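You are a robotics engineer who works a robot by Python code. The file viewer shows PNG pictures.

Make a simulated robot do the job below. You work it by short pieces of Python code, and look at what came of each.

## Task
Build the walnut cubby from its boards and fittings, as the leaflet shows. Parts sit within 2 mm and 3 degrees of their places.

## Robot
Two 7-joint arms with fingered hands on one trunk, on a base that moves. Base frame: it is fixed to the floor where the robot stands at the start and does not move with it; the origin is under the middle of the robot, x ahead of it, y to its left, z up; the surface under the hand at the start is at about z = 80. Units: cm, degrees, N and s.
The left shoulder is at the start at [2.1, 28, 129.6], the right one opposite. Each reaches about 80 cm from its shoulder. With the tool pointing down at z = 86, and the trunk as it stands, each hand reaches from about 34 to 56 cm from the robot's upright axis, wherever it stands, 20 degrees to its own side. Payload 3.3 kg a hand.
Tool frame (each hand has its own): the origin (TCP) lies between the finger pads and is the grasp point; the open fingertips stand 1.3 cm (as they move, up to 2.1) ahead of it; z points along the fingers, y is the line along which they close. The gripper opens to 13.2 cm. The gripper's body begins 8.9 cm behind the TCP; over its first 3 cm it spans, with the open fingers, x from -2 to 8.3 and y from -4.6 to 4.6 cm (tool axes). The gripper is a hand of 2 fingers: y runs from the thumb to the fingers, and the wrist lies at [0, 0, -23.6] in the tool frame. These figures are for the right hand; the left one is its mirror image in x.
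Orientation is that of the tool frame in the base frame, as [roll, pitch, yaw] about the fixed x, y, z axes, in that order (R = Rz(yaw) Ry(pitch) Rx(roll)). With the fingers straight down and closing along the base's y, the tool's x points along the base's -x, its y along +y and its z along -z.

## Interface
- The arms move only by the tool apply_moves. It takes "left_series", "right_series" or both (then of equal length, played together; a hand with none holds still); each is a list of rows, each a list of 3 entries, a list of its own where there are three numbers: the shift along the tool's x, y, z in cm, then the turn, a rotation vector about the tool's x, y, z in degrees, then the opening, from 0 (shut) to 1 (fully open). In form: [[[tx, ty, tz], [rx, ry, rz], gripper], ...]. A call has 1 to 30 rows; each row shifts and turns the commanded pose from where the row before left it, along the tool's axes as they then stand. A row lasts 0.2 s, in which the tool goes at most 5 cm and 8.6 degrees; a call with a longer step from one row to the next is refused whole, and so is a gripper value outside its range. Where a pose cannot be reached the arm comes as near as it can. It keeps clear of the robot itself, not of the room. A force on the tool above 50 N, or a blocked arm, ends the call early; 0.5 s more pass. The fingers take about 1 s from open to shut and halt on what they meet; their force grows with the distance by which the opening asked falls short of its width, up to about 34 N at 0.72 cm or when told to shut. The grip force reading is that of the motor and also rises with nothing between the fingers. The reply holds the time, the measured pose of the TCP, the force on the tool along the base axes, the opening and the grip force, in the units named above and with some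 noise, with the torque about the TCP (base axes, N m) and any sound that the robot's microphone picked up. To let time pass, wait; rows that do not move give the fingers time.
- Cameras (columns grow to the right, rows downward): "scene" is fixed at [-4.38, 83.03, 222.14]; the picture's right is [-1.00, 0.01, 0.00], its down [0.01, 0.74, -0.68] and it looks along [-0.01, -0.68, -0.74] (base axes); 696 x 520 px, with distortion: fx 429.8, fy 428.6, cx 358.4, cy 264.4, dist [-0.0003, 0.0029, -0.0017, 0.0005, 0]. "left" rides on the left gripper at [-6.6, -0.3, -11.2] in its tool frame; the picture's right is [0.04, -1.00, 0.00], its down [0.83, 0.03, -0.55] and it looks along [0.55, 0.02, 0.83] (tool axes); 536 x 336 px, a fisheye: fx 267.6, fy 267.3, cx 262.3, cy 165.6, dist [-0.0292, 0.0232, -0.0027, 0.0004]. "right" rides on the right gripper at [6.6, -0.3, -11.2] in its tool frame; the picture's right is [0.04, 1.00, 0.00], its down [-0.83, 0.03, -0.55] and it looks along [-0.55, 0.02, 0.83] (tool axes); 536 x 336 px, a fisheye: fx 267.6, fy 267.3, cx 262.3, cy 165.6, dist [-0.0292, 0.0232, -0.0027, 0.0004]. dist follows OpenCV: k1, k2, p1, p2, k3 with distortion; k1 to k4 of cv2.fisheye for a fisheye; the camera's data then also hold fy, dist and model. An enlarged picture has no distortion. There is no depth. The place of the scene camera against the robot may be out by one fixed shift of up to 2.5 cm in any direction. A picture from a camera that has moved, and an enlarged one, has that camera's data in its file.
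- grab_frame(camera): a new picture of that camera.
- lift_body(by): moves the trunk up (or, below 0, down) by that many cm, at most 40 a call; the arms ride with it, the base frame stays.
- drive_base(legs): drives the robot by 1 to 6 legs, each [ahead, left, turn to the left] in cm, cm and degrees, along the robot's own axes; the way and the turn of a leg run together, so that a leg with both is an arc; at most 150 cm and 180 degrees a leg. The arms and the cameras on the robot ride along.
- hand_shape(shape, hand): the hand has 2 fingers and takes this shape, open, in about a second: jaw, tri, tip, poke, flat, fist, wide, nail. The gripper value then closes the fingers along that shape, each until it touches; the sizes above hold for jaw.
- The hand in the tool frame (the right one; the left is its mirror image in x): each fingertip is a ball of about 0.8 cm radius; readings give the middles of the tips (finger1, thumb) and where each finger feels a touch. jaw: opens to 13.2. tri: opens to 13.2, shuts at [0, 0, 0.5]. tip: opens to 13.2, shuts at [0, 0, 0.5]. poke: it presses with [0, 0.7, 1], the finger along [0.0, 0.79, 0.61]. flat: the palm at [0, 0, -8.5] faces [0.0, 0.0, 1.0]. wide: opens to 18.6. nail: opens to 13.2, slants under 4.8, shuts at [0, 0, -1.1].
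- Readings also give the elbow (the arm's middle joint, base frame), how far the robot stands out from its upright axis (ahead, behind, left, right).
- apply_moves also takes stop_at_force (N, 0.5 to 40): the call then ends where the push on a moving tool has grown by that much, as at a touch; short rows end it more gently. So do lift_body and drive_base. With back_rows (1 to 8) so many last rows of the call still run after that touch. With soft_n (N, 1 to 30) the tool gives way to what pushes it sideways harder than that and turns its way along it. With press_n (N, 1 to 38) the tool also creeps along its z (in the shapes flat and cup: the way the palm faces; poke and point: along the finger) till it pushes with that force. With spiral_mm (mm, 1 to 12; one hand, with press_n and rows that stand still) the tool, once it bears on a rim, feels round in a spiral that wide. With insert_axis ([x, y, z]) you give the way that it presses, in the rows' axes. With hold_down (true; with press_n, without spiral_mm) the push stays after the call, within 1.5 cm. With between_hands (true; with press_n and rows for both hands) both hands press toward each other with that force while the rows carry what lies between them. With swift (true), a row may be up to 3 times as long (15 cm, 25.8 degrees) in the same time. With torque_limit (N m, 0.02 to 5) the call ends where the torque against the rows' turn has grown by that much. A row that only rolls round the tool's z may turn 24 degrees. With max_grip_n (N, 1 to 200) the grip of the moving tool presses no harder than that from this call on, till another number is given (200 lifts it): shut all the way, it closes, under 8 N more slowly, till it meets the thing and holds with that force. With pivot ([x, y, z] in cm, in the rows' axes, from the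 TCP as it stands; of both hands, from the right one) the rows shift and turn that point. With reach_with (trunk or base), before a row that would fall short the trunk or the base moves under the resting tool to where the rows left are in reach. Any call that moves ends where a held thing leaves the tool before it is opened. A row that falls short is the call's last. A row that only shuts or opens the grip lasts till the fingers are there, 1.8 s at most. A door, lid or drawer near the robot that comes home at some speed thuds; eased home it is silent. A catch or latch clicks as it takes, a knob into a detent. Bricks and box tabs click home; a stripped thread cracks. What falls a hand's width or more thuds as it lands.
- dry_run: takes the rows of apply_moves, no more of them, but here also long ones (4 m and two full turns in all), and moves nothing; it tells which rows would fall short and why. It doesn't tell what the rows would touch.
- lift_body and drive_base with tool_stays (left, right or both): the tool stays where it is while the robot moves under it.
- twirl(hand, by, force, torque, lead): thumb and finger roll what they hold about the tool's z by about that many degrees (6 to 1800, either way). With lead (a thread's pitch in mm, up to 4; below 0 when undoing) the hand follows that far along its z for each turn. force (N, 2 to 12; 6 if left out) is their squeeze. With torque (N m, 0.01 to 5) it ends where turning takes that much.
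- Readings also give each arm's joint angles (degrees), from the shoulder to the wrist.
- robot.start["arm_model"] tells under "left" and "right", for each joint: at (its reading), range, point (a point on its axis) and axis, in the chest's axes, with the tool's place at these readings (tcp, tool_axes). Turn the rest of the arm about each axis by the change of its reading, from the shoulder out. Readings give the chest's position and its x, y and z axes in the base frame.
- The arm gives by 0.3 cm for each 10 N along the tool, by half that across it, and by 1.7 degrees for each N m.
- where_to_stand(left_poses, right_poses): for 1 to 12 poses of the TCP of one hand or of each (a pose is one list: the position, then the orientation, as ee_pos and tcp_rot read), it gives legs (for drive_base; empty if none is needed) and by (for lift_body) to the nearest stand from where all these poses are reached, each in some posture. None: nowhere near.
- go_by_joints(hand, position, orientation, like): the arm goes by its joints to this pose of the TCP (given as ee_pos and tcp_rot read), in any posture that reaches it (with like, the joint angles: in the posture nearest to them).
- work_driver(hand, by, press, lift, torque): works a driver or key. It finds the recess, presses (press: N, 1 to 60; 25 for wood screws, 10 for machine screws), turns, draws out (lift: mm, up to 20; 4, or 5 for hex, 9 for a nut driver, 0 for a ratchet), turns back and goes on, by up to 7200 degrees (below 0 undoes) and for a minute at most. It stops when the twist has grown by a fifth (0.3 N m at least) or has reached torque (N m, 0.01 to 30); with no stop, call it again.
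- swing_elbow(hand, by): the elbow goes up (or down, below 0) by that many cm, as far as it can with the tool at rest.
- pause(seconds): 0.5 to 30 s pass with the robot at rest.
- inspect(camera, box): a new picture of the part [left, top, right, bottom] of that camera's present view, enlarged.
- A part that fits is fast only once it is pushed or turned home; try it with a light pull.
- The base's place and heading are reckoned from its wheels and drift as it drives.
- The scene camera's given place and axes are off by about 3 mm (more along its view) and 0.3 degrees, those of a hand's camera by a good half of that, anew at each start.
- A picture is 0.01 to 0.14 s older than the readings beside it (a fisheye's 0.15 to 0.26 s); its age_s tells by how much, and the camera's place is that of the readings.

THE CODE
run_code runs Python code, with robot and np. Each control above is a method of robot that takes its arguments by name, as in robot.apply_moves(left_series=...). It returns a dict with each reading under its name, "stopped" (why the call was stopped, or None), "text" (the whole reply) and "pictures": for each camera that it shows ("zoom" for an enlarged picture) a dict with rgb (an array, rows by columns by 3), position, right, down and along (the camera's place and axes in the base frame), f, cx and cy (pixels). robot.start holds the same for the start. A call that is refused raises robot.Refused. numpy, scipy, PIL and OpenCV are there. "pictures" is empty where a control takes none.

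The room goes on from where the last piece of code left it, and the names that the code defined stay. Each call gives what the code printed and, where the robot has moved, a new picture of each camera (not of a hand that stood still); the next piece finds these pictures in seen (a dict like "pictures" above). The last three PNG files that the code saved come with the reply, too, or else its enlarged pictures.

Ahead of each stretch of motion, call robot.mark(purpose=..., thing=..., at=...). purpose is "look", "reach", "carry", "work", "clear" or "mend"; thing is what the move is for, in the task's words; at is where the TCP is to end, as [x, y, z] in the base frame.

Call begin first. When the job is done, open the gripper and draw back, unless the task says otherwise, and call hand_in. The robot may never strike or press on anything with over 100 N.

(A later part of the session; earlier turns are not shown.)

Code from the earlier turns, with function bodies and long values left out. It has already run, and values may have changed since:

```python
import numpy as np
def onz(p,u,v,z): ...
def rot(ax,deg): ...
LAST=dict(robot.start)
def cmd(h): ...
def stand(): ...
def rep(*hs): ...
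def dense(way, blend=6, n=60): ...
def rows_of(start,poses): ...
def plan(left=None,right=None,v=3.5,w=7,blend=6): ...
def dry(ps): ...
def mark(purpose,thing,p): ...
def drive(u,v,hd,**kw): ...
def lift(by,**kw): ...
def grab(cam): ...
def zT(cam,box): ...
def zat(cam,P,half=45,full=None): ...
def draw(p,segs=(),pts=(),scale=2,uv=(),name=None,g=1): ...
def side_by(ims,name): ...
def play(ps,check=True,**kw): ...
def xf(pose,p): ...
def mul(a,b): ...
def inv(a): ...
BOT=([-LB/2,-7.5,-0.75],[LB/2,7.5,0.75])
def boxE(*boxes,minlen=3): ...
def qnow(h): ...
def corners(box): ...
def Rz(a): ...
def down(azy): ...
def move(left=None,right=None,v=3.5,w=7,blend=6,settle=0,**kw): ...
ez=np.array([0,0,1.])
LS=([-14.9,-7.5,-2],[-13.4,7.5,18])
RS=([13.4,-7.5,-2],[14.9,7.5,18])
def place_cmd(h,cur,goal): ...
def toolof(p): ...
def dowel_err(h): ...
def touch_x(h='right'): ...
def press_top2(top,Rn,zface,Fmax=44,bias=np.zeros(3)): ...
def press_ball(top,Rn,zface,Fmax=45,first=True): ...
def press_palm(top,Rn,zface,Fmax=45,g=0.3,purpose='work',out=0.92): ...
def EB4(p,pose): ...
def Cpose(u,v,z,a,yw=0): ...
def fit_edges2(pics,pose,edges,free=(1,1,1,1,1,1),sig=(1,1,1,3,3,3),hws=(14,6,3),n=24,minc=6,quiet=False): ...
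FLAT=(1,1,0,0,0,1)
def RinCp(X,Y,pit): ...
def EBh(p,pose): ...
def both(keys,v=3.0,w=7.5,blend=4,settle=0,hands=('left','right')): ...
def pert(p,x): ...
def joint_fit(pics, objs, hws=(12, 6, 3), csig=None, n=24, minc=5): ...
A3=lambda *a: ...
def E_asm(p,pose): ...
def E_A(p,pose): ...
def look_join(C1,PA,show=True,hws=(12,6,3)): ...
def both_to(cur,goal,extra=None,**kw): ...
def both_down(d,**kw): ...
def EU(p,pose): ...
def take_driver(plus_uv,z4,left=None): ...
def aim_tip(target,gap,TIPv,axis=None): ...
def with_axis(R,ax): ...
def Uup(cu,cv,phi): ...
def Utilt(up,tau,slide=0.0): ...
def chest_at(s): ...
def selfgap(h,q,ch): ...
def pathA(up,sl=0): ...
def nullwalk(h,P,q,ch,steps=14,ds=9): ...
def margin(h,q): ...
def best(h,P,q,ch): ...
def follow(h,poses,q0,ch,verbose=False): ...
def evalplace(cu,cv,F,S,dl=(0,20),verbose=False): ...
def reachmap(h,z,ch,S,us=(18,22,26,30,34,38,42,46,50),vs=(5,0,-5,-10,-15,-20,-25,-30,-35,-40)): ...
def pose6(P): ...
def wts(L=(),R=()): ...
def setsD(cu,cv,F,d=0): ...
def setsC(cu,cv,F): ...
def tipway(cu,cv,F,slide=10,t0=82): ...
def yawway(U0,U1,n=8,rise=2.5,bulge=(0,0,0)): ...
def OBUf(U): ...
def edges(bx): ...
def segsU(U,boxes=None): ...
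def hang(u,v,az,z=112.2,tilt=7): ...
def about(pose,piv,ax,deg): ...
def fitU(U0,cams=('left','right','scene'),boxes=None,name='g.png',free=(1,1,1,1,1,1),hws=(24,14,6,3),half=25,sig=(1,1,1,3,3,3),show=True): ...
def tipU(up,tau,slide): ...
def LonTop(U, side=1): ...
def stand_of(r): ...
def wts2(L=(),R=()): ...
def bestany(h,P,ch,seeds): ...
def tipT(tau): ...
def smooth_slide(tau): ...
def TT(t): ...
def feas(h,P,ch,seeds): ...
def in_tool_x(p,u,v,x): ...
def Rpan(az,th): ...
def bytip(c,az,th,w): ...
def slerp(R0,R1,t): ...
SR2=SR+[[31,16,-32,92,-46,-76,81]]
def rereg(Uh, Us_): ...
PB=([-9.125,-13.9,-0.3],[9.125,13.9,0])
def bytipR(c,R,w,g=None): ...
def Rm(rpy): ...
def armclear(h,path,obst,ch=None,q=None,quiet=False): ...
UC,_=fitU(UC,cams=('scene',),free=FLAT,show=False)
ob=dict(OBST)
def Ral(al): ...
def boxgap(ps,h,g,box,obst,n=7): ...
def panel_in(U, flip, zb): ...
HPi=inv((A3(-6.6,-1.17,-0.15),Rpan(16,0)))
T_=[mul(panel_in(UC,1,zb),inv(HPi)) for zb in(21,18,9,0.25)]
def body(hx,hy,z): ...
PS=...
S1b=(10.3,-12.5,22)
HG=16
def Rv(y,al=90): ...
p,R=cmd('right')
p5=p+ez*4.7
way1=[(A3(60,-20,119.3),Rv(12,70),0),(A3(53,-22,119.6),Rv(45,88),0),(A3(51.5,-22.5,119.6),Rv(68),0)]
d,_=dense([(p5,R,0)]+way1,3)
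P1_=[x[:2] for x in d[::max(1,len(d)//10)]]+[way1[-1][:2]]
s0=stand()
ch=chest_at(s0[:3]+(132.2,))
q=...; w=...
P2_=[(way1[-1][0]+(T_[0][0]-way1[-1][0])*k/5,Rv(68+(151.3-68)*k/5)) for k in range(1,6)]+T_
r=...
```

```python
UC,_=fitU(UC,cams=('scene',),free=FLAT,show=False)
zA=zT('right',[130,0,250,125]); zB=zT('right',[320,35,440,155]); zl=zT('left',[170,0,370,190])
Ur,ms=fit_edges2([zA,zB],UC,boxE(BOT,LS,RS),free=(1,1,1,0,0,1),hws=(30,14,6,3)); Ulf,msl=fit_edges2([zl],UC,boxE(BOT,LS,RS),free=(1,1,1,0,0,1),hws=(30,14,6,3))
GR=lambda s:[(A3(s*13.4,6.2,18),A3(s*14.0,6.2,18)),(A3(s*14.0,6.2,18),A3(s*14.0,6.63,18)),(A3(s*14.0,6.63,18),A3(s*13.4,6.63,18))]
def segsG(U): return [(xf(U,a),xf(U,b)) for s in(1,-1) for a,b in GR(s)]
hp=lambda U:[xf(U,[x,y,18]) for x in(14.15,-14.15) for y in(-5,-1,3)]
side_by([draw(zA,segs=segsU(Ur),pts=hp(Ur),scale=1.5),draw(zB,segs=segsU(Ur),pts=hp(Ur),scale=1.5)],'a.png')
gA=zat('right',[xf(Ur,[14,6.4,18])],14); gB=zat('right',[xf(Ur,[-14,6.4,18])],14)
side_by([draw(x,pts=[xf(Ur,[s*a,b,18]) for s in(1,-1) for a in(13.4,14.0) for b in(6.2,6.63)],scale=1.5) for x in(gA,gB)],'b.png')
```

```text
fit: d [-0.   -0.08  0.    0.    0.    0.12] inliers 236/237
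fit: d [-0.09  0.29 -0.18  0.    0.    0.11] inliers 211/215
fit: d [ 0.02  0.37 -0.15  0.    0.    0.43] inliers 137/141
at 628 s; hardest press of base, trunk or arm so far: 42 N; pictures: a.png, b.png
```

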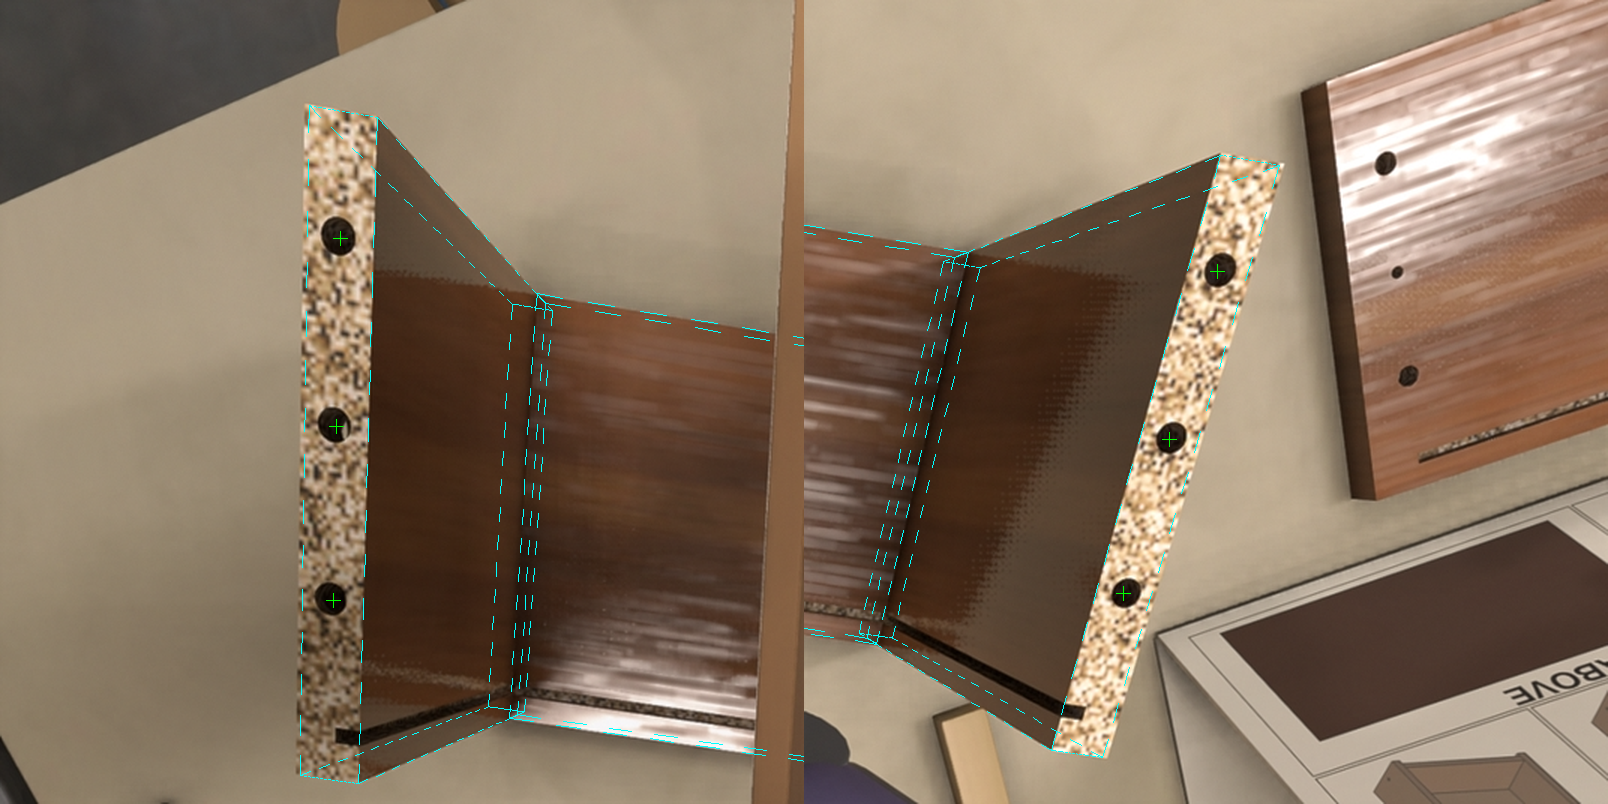

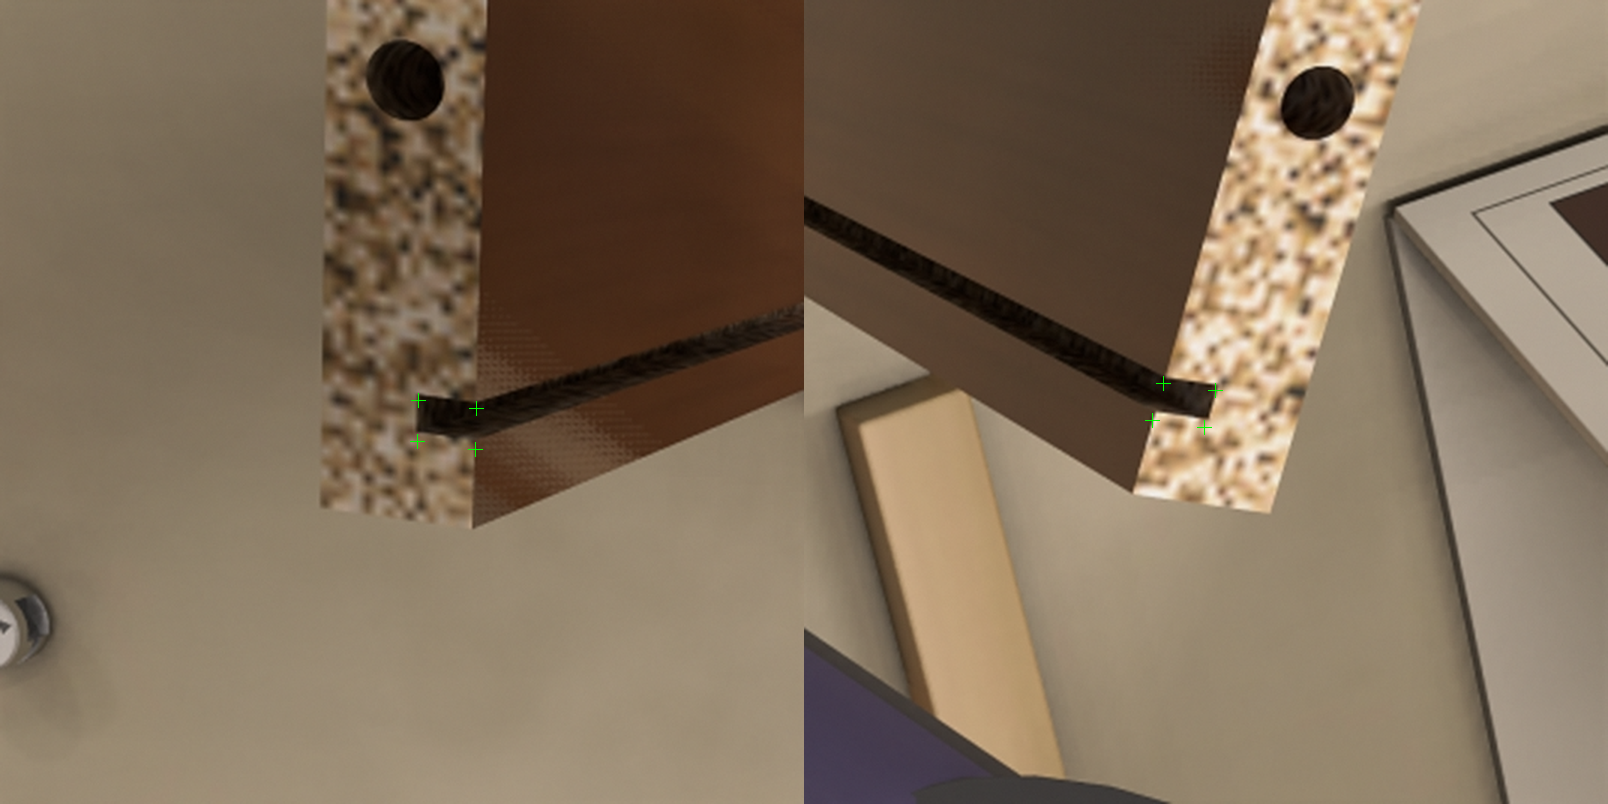

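```python
for nm,z_,off,pts_ in(('A',gA,0,[(418,394),(418,431),(477,402),(476,439),(321,507),(472,527)]),('B',gB,804,[(1216,383),(1209,417),(1166,376),(1157,411),(1271,513),(1134,493)])):
    print(nm,[xf(inv(Ur),onz(z_,(u-off)/1.5,v/1.5,Ur[0][2]+18)).round(2).tolist() for u,v in pts_])
rereg((Ur[0]*0.7+Ulf[0]*0.3,Ur[1]),UC)
gr=grab('right'); t=toolof(gr); P0=mul(t,HPi); C=np.array([xf(P0,c) for c in corners(PB)])
CU=np.array([xf(UC,[x,y,18]) for x in(-15,15) for y in(-7.5,7.5)])
zs=zat('scene',np.vstack([C,CU]),5); zl=zat('left',np.vstack([C,CU]),8); zA=zT('right',[130,0,400,160])
(Pj,Uj),ims,_=joint_fit([zs,zl,zA],[(P0,boxE(PB),(1,1,1,1,1,1),(1,1,1,3,3,3)),(UC,boxE(LS,RS,BOT),FLAT,(.1,.1,.1,.1,.1,.2))],hws=(16,8,4,3))
HPm=mul(inv(t),Pj); print('tool in panel',inv(HPm)); side_by([ims(0,1.0),ims(1,1.2),ims(2,1.1)],'a.png')
```

```text
A [[14.01, 6.14, 18.0], [14.0, 6.52, 18.0], [13.39, 6.13, 18.0], [13.39, 6.52, 18.0], [15.0, 7.48, 18.0], [13.41, 7.46, 18.0]]
B [[-13.98, 6.12, 18.0], [-14.01, 6.5, 18.0], [-13.41, 6.12, 18.0], [-13.42, 6.52, 18.0], [-15.03, 7.48, 18.0], [-13.42, 7.47, 18.0]]
rereg: yaw 0.11 shift at object [-0.05  0.31 -0.17]
joint fit [-0.06  0.48  0.56  2.41 -5.33 -1.51 -0.03  0.03  0.09] cams {'left': [0.03, 0.06, 0.13, -0.02, -0.01, -0.18], 'right': [0.03, -0.05, 0.18, 0.14, 0.04, 0.08], 'scene': [-0.0, -0.0, -0.01, 0.01, 0.01, -0.0]} inliers 703/747
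tool in panel (array([-5.96, -1.83, -0.09]), array([[-0.34,  0.07,  0.94],
       [ 0.94,  0.03,  0.34],
       [-0.  ,  1.  , -0.08]]))
at 628 s; hardest press of base, trunk or arm so far: 42 N; pictures: a.png
```

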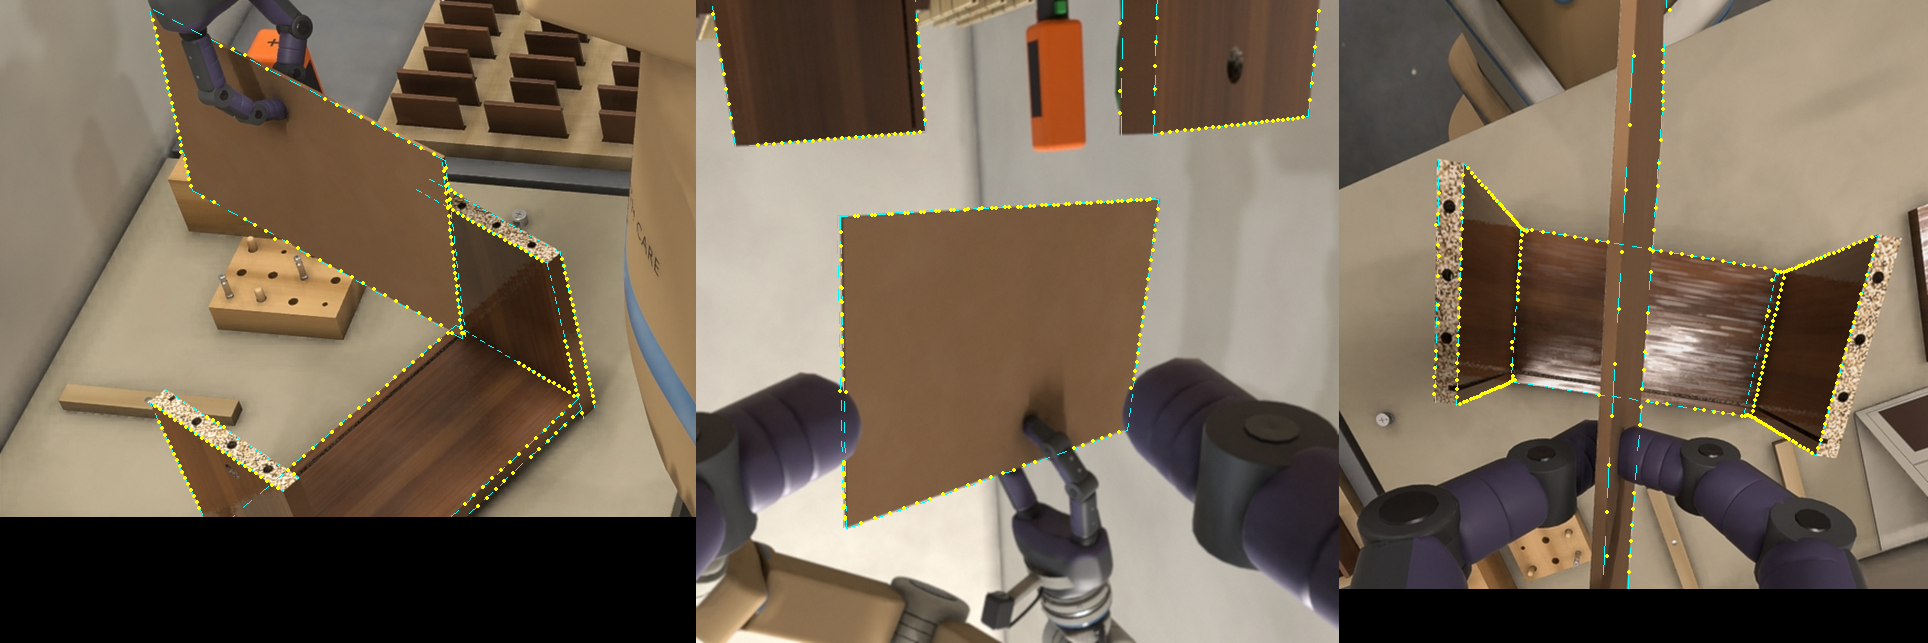

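```python
GY=6.32
def panel_in(U,flip,zb,dx=0,dy=0):
    X,Y,Z=U[1].T; n=-Y if flip else Y; x=-Z; R_=np.c_[x,np.cross(n,x),n]
    return (xf(U,[dx,GY+dy,zb+9.125])+n*0.15,R_)
print(LAST['right_fingertips'],LAST.get('right_touch'))
goal=place_cmd('right',Pj,panel_in(UC,1,19.7)); p,R=cmd('right')
way=[(p*0.5+goal[0]*0.5+ez*0.6,slerp(R,goal[1],0.55),0),(goal[0]+ez*0.8,goal[1],0),(goal[0],goal[1],0)]
ps=plan(right=way,v=2,w=6,blend=1); d_=dry(ps); boxgap(ps,'right',HPm,PB,OBUf(UC),n=15)
print(robot.dry_run(right_series=rows_of(cmd('right'),[way[0],way[2],(goal[0]-ez*6,goal[1],0),(goal[0]-ez*13,goal[1],0),(goal[0]-ez*19.5,goal[1],0)]))['text'])
```

```text
[[-0.07, 0.3, 0.03], [0.05, -0.89, 0.23]] [[-0.04, -0.08, -0.02], [0.03, -0.45, 0.11]]
dry(17): every row is in reach
right fingertips at the last pose, as now bent (base frame): [[52.2, -27.4, 116.8], [53.1, -28.1, 116.7]]
held {'B': (1.7, 16), 'A': (1.8, 16)}
every row is in reach
right fingertips at the last pose, as now bent (base frame): [[52.2, -27.4, 97.3], [53.1, -28.1, 97.2]]
at 628 s; hardest press of base, trunk or arm so far: 42 N; pictures: scene
```

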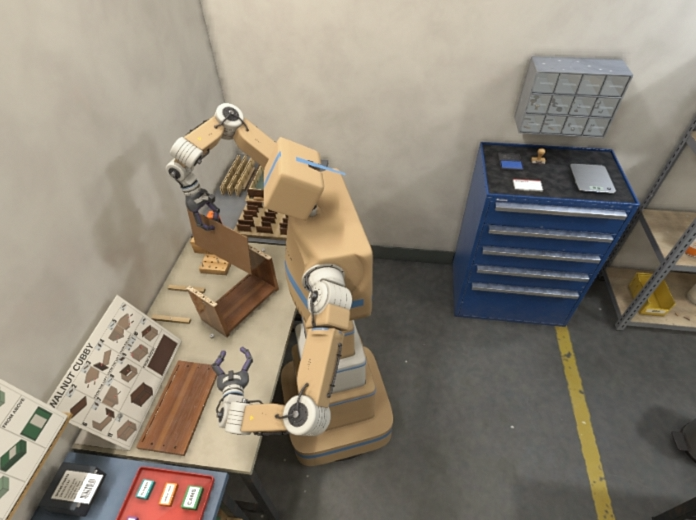

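```python
ps['right']+=[ps['right'][-1]]*2; mark('carry','back panel',goal[0]); play(ps); rep('right')
def look_panel(P0=None,show=True):
    global HPm
    gr=grab('right'); t=toolof(gr); P0=P0 or mul(t,HPm); C=np.array([xf(P0,c) for c in corners(PB)])
    zs=zat('scene',np.vstack([C,CU]),4); zl=zat('left',np.vstack([C,CU]),6)
    cA,cB=xf(UC,[13.8,GY,18.3]),xf(UC,[-13.8,GY,18.3])
    sA=zat('scene',[cA],7); sB=zat('scene',[cB],7); rB=zat('right',[cB],25,gr); rA=zat('right',[cA],25,gr)
    (Pj,Uj),ims,_=joint_fit([zs,zl,sA,sB],[(P0,boxE(PB),(1,1,1,1,1,1),(1,1,1,3,3,3)),(UC,boxE(LS,RS,BOT),FLAT,(.1,.1,.1,.1,.1,.2))],hws=(12,6,3))
    HPm=mul(inv(t),Pj); rel=mul(inv(Uj),Pj)
    lows=[xf(rel,[9.125,y,-0.15]) for y in(13.9,-13.9)]; top=xf(rel,[-9.125,0,-0.15]); print('lower corners',np.round(lows,2).tolist(),'top mid',top.round(2),'hinge %.1f'%np.degrees(np.arctan2(inv(HPm)[1][1,2],inv(HPm)[1][0,2])))
    if show:
        side_by([draw(x,scale=0.95,segs=segsU(Pj,[PB])) for x in(sA,sB)],'a.png'); side_by([draw(x,scale=1.3) for x in(rA,rB)],'b.png'); side_by([ims(0,1.1),ims(1,1.3)],'c.png')
    return Pj,Uj,rel
Pj,Uj,rel=look_panel()
```

```text
>> hardest press of base, trunk or arm so far: 42 N
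R p [ 54.86 -20.33 116.83] z [-0.087, -0.338, -0.937] y [-0.891, 0.447, -0.079] | lag [-0.05  0.09 -0.06] [ 0.1 -0.3  0. ] | F [-0.  -0.6 -0.8] M [ 0.07 -0.04 -0.01] open 1.24 grip 33.9 q [ 136   -2 -144   85  -68   58   23]
t 632.0 stand [ 10.85 -12.64  22.11 132.09] stopped None
joint fit [ 0.13  0.26  0.03  1.48  1.33 -1.13 -0.04  0.09  0.05] cams {'left': [-0.02, 0.17, 0.13, -0.03, -0.11, -0.16], 'scene': [0.0, -0.02, -0.03, 0.02, 0.01, -0.0]} inliers 616/661
lower corners [[13.35, 5.9, 19.49], [-14.44, 6.5, 19.89]] top mid [-0.28  6.71 37.93] hinge 20.7
at 632 s; hardest press of base, trunk or arm so far: 42 N; pictures: scene, right, a.png, b.png, c.png
```

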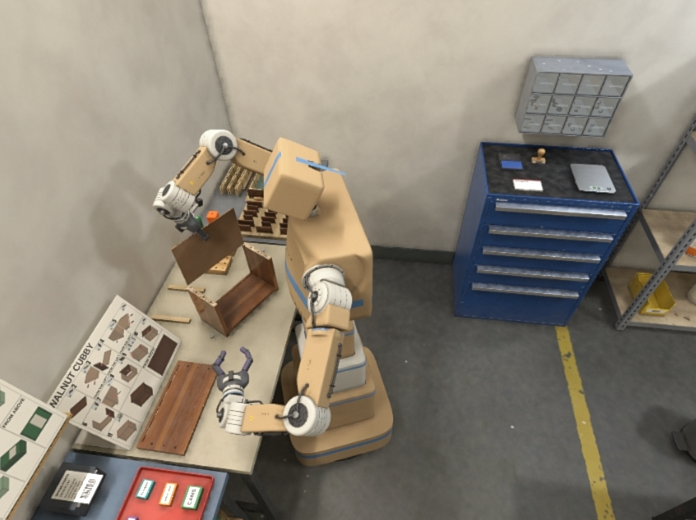

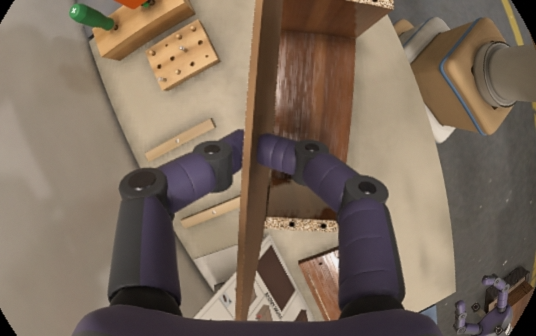

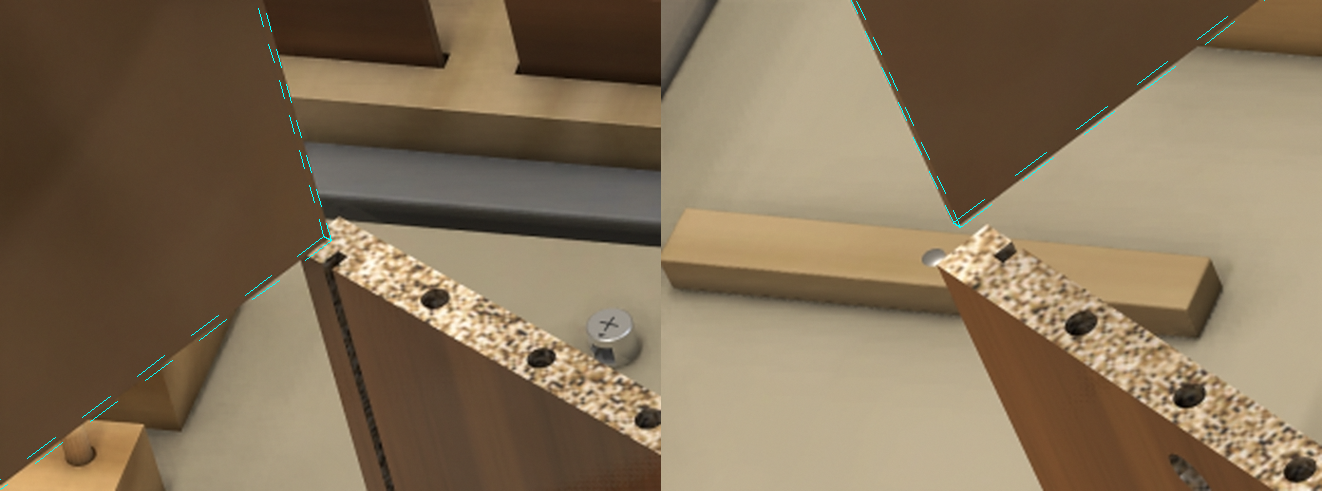

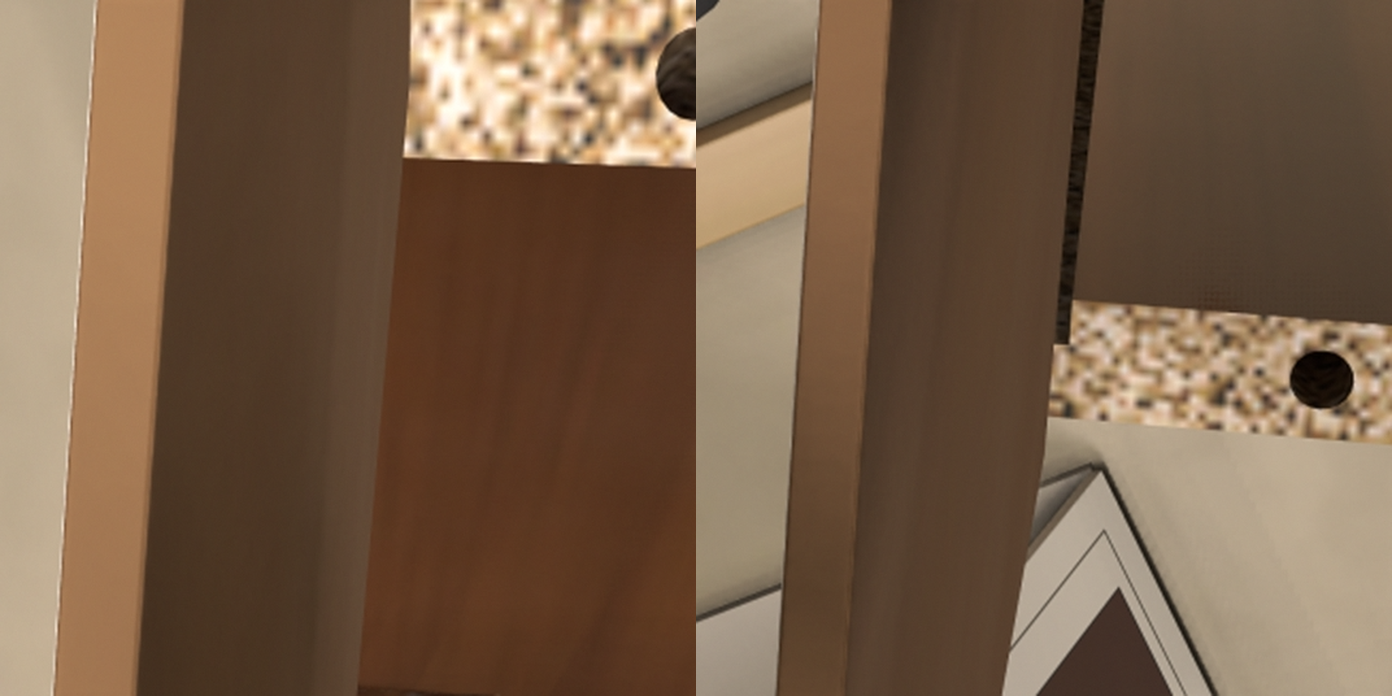

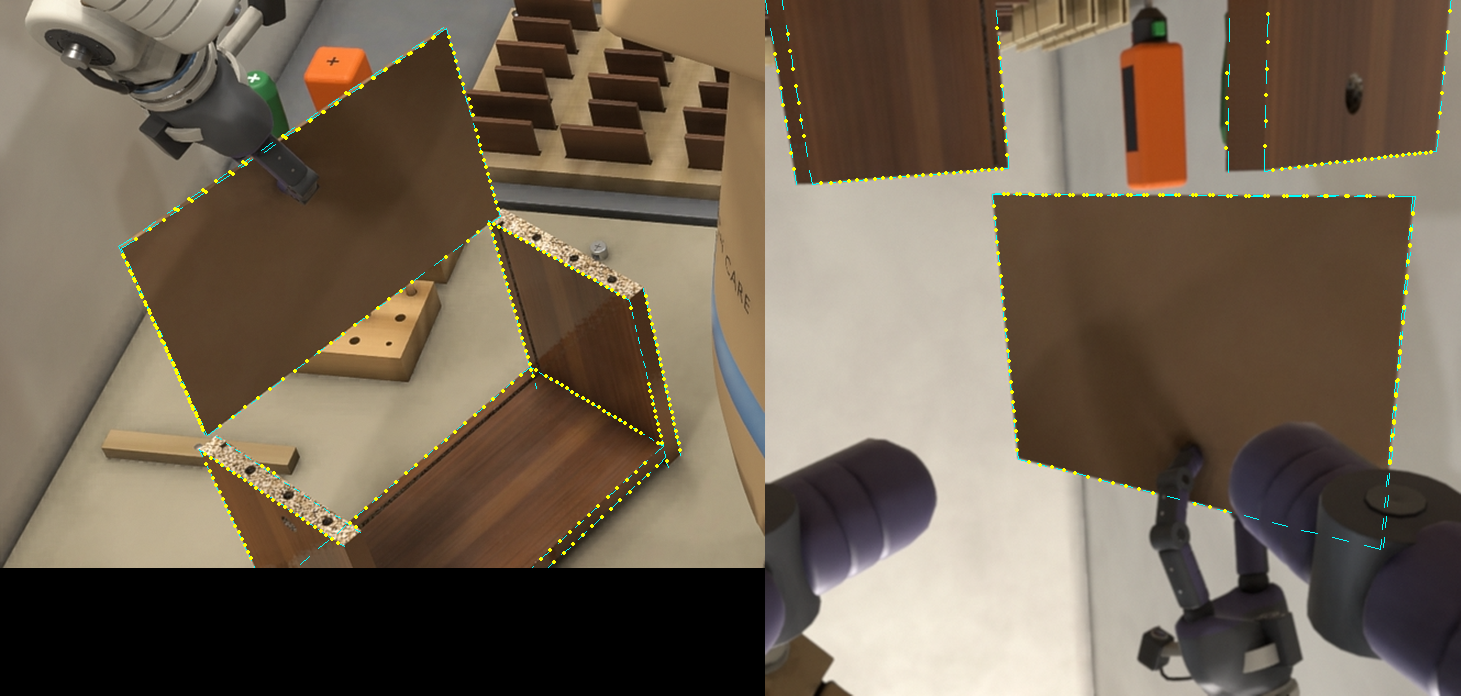

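```python
tg=panel_in(Uj,1,18.5); goal=place_cmd('right',Pj,tg)
mark('carry','back panel',goal[0]); move(right=[(goal[0]+ez*0.4,goal[1],0),(goal[0],goal[1],0)],v=0.5,w=1.0,blend=0.2,settle=2); rep('right')
Pj,Uj,rel=look_panel()
```

```text
>> hardest press of base, trunk or arm so far: 42 N
R p [ 54.49 -20.56 115.58] z [-0.069, -0.361, -0.93] y [-0.897, 0.431, -0.101] | lag [ 0.03 -0.02 -0.1 ] [ 0.2 -0.1 -0.3] | F [ 0.5 -0.4 -1.7] M [ 0.01 -0.03  0.  ] open 1.24 grip 34.3 q [ 135   -2 -143   88  -68   54   25]
t 633.4 stand [ 10.85 -12.64  22.11 132.09] stopped None
joint fit [-0.02  0.09 -0.13  0.34 -0.04  0.08 -0.04  0.09  0.05] cams {'left': [-0.01, 0.18, 0.09, -0.06, -0.09, -0.15], 'scene': [0.0, -0.02, -0.03, 0.02, 0.01, -0.0]} inliers 595/675
lower corners [[13.9, 6.24, 18.34], [-13.9, 6.27, 18.54]] top mid [ 0.13  6.38 36.69] hinge 21.0
at 633 s; hardest press of base, trunk or arm so far: 42 N; pictures: scene, right, a.png, b.png, c.png
```

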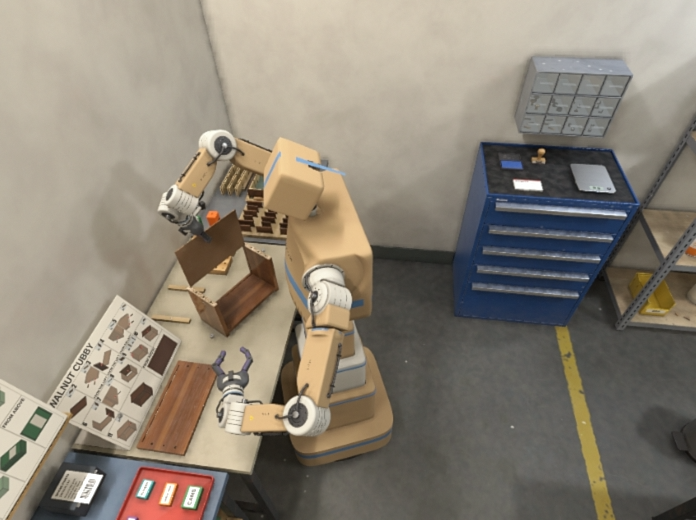

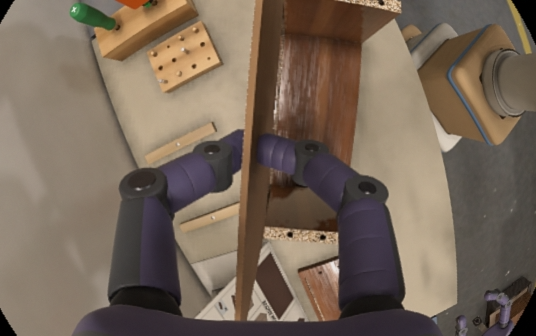

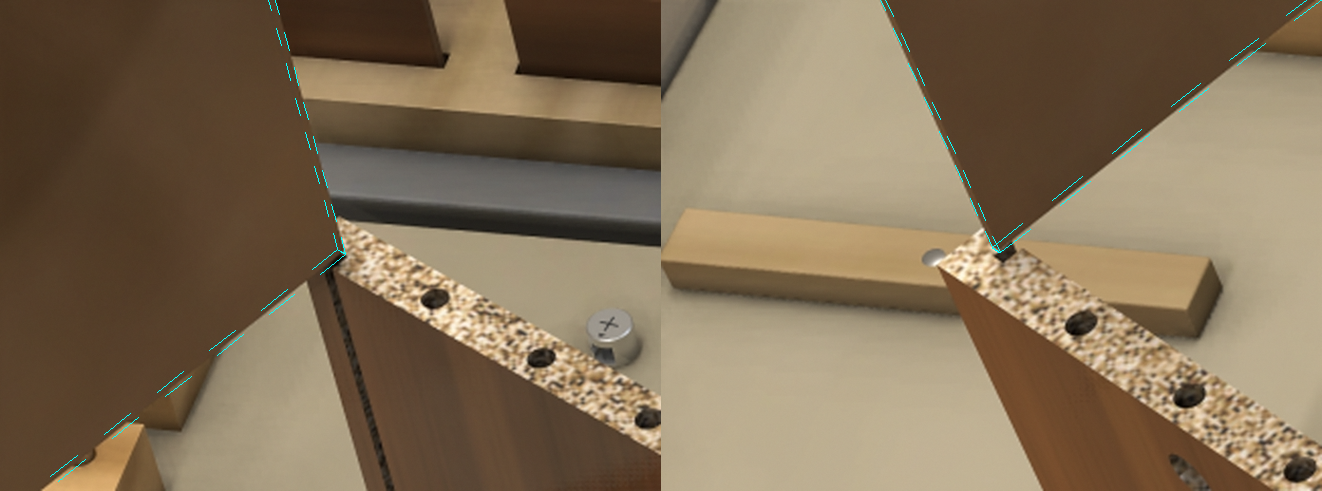

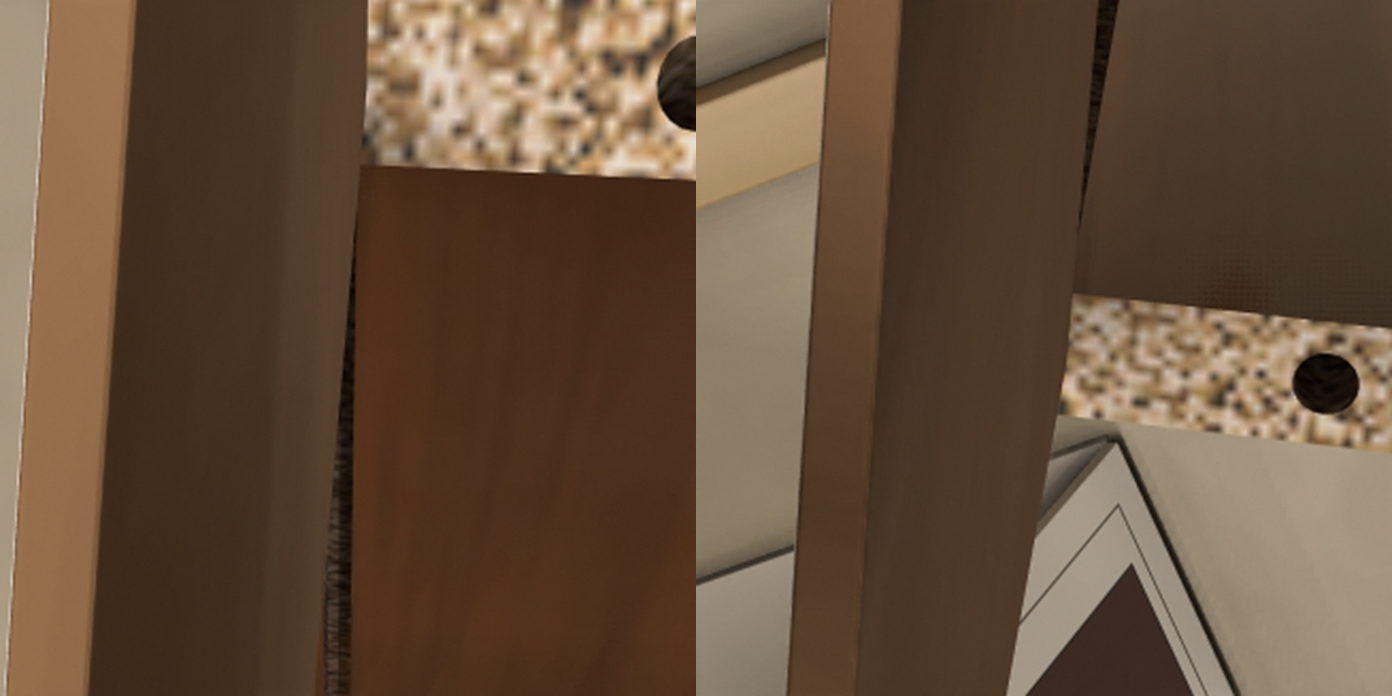

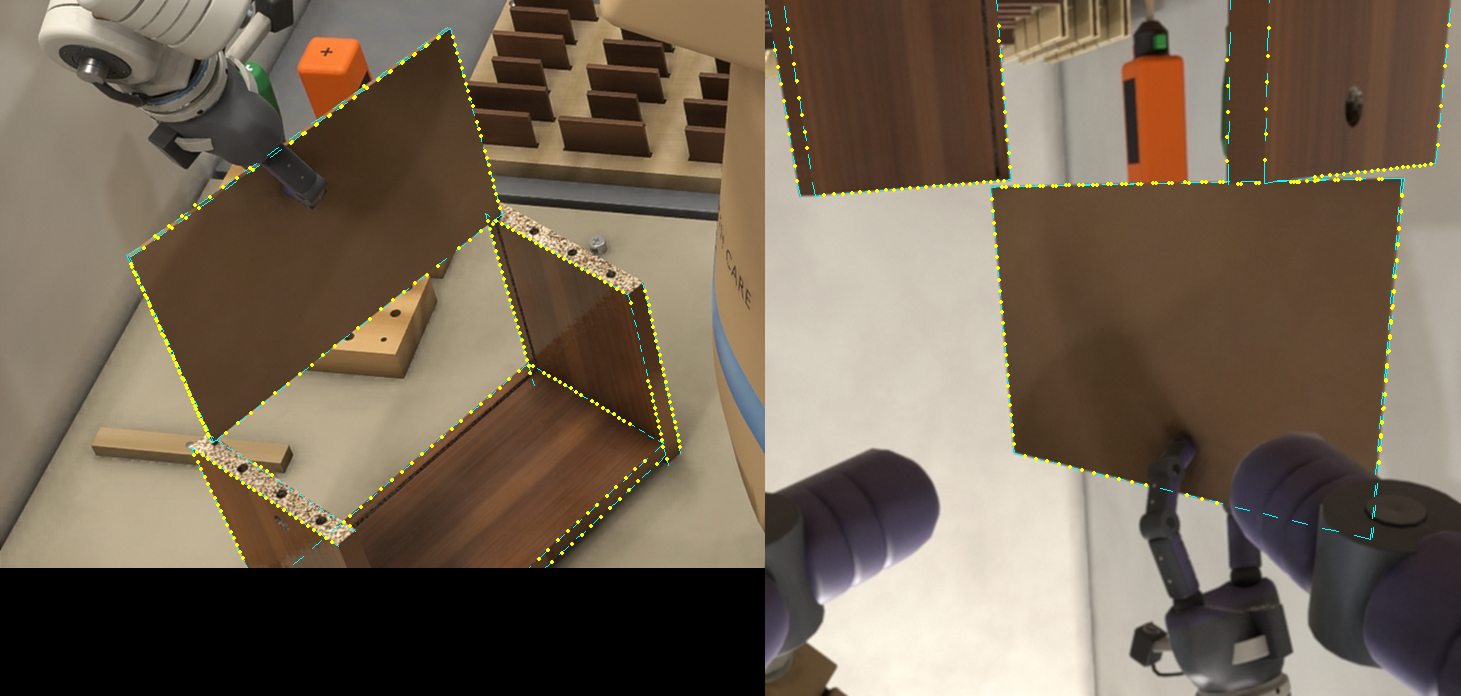

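```python
p,R=cmd('right'); Y=UC[1][:,1]; p1=p+Y*0.085
mark('work','back panel',p1-ez*18.2)
r=play({'right':[(p1,R,0),(p1,R,0)]+[(p1-ez*0.2*(i+1),R,0) for i in range(7)]+[(p1-ez*1.4,R,0)]},check=False,stop_at_force=4); rep('right')
Pj,Uj,rel=look_panel()
```

```text
>> hardest press of base, trunk or arm so far: 42 N
R p [ 54.63 -20.5  114.09] z [-0.067, -0.358, -0.931] y [-0.897, 0.43, -0.101] | lag [ 0.1   0.08 -0.19] [ 0.4 -0.2 -0.2] | F [-0.2 -0.8 -1.3] M [ 0.08 -0.04  0.03] open 1.29 grip 34.1 q [ 133   -1 -142   88  -67   52   27]
t 635.7 stand [ 10.85 -12.64  22.11 132.09] stopped None
joint fit [ 0.13  0.33  0.    3.49 -1.91 -0.12 -0.02  0.07  0.08] cams {'left': [-0.01, 0.14, 0.07, -0.08, -0.09, -0.13], 'scene': [0.0, -0.01, -0.02, 0.01, 0.01, -0.0]} inliers 580/650
lower corners [[12.72, 6.23, 15.94], [-15.0, 6.32, 18.14]] top mid [ 0.3   6.38 35.24] hinge 24.9
at 636 s; hardest press of base, trunk or arm so far: 42 N; pictures: scene, right, a.png, b.png, c.png
```

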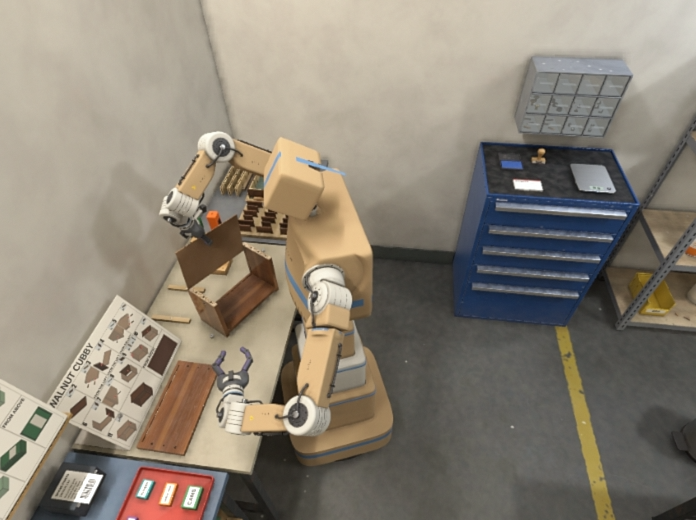

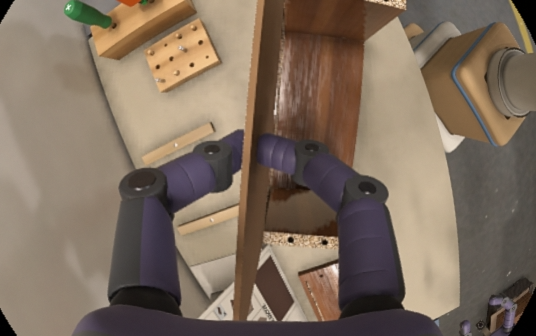

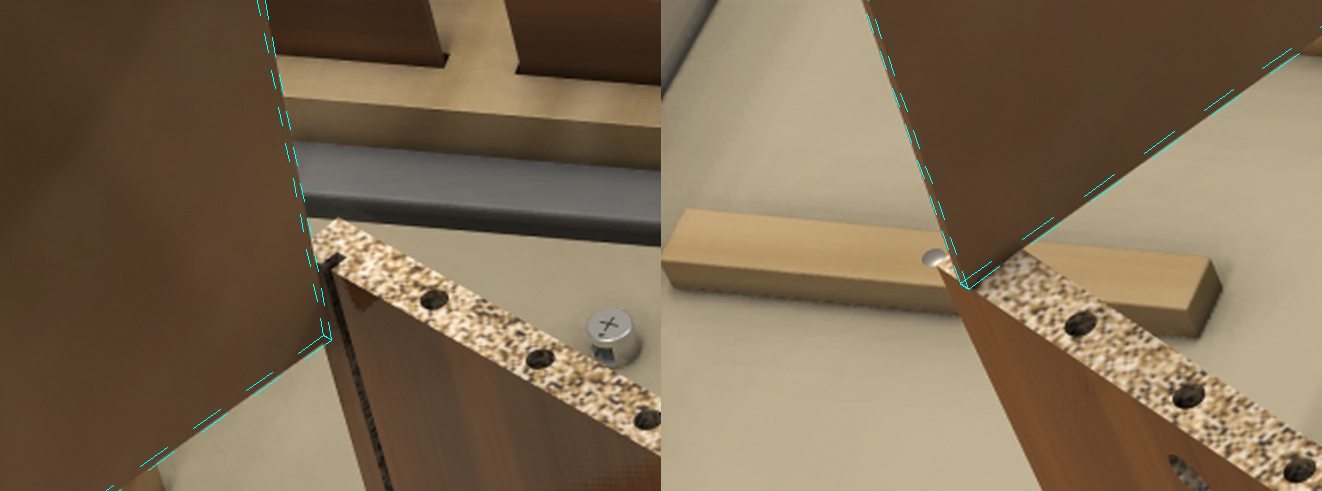

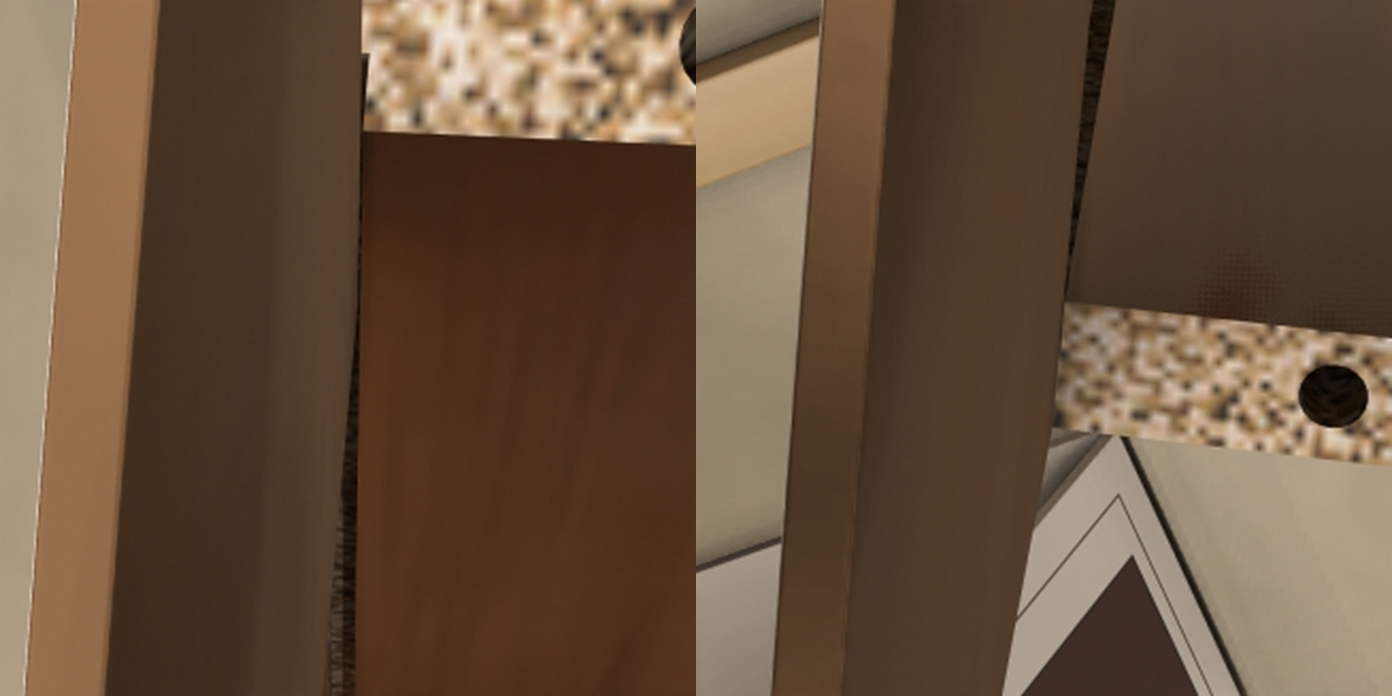

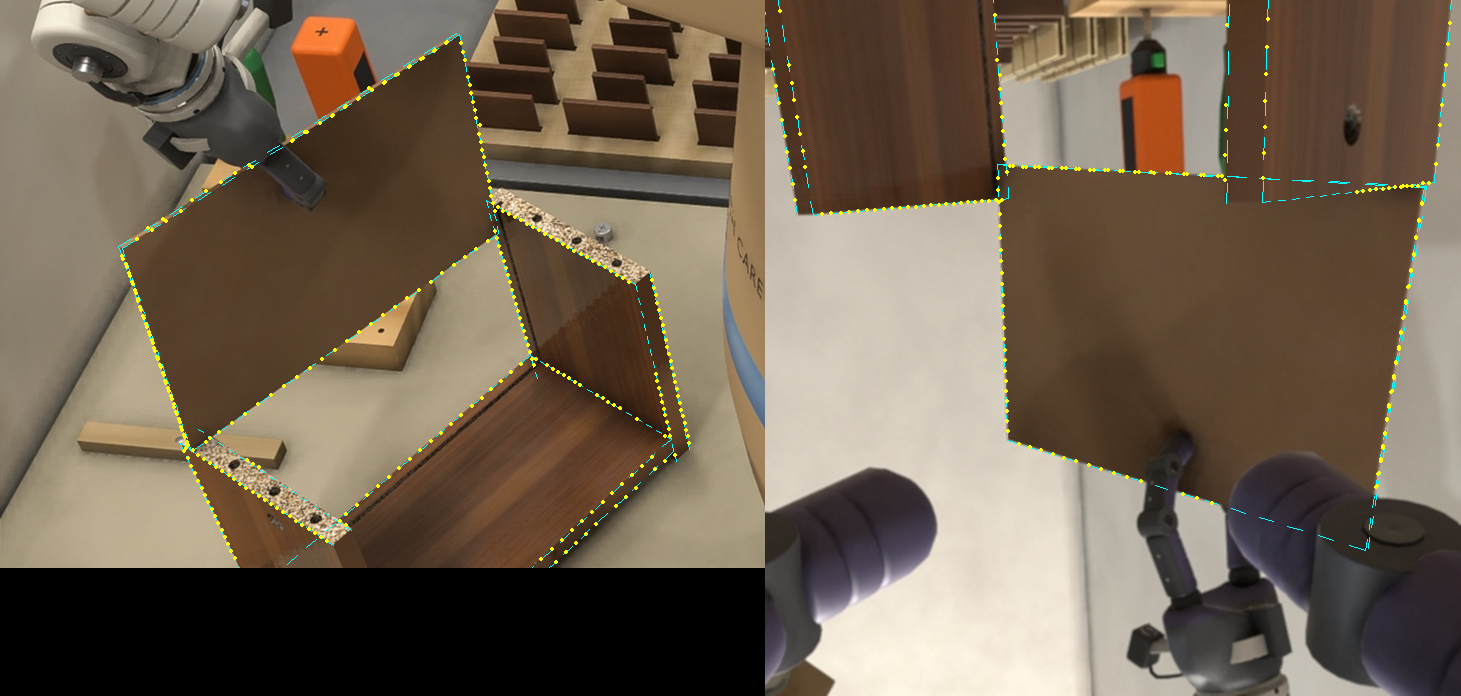

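```python
p,R=cmd('right'); X=UC[1][:,0]; p1=p+Y*0.03+X*1.12
mark('work','back panel',p1)
r=move(right=[(p+Y*0.03+X*0.1+ez*0.05,R,0),(p1+ez*0.05,R,0)],v=0.2,blend=0.05,settle=2,stop_at_force=4); rep('right')
Pj,Uj,rel=look_panel()
```

```text
>> hardest press of base, trunk or arm so far: 42 N
R p [ 53.99 -21.46 114.18] z [-0.064, -0.367, -0.928] y [-0.898, 0.427, -0.107] | lag [-0.04  0.12 -0.15] [-0.1 -0.3 -0.1] | F [ 0.5  0.5 -1.6] M [ 0.05 -0.04 -0.01] open 1.29 grip 34.1 q [ 134    0 -141   92  -68   50   28]
t 637.9 stand [ 10.85 -12.64  22.11 132.09] stopped None
joint fit [ 0.14  0.03 -0.    0.38 -0.15 -0.   -0.04  0.05  0.06] cams {'left': [0.0, 0.16, 0.07, -0.08, -0.09, -0.15], 'scene': [0.0, -0.01, -0.03, 0.01, 0.01, -0.0]} inliers 574/648
lower corners [[13.79, 6.35, 15.91], [-13.92, 6.39, 18.13]] top mid [ 1.39  6.39 35.21] hinge 25.4
at 638 s; hardest press of base, trunk or arm so far: 42 N; pictures: scene, right, a.png, b.png, c.png
```

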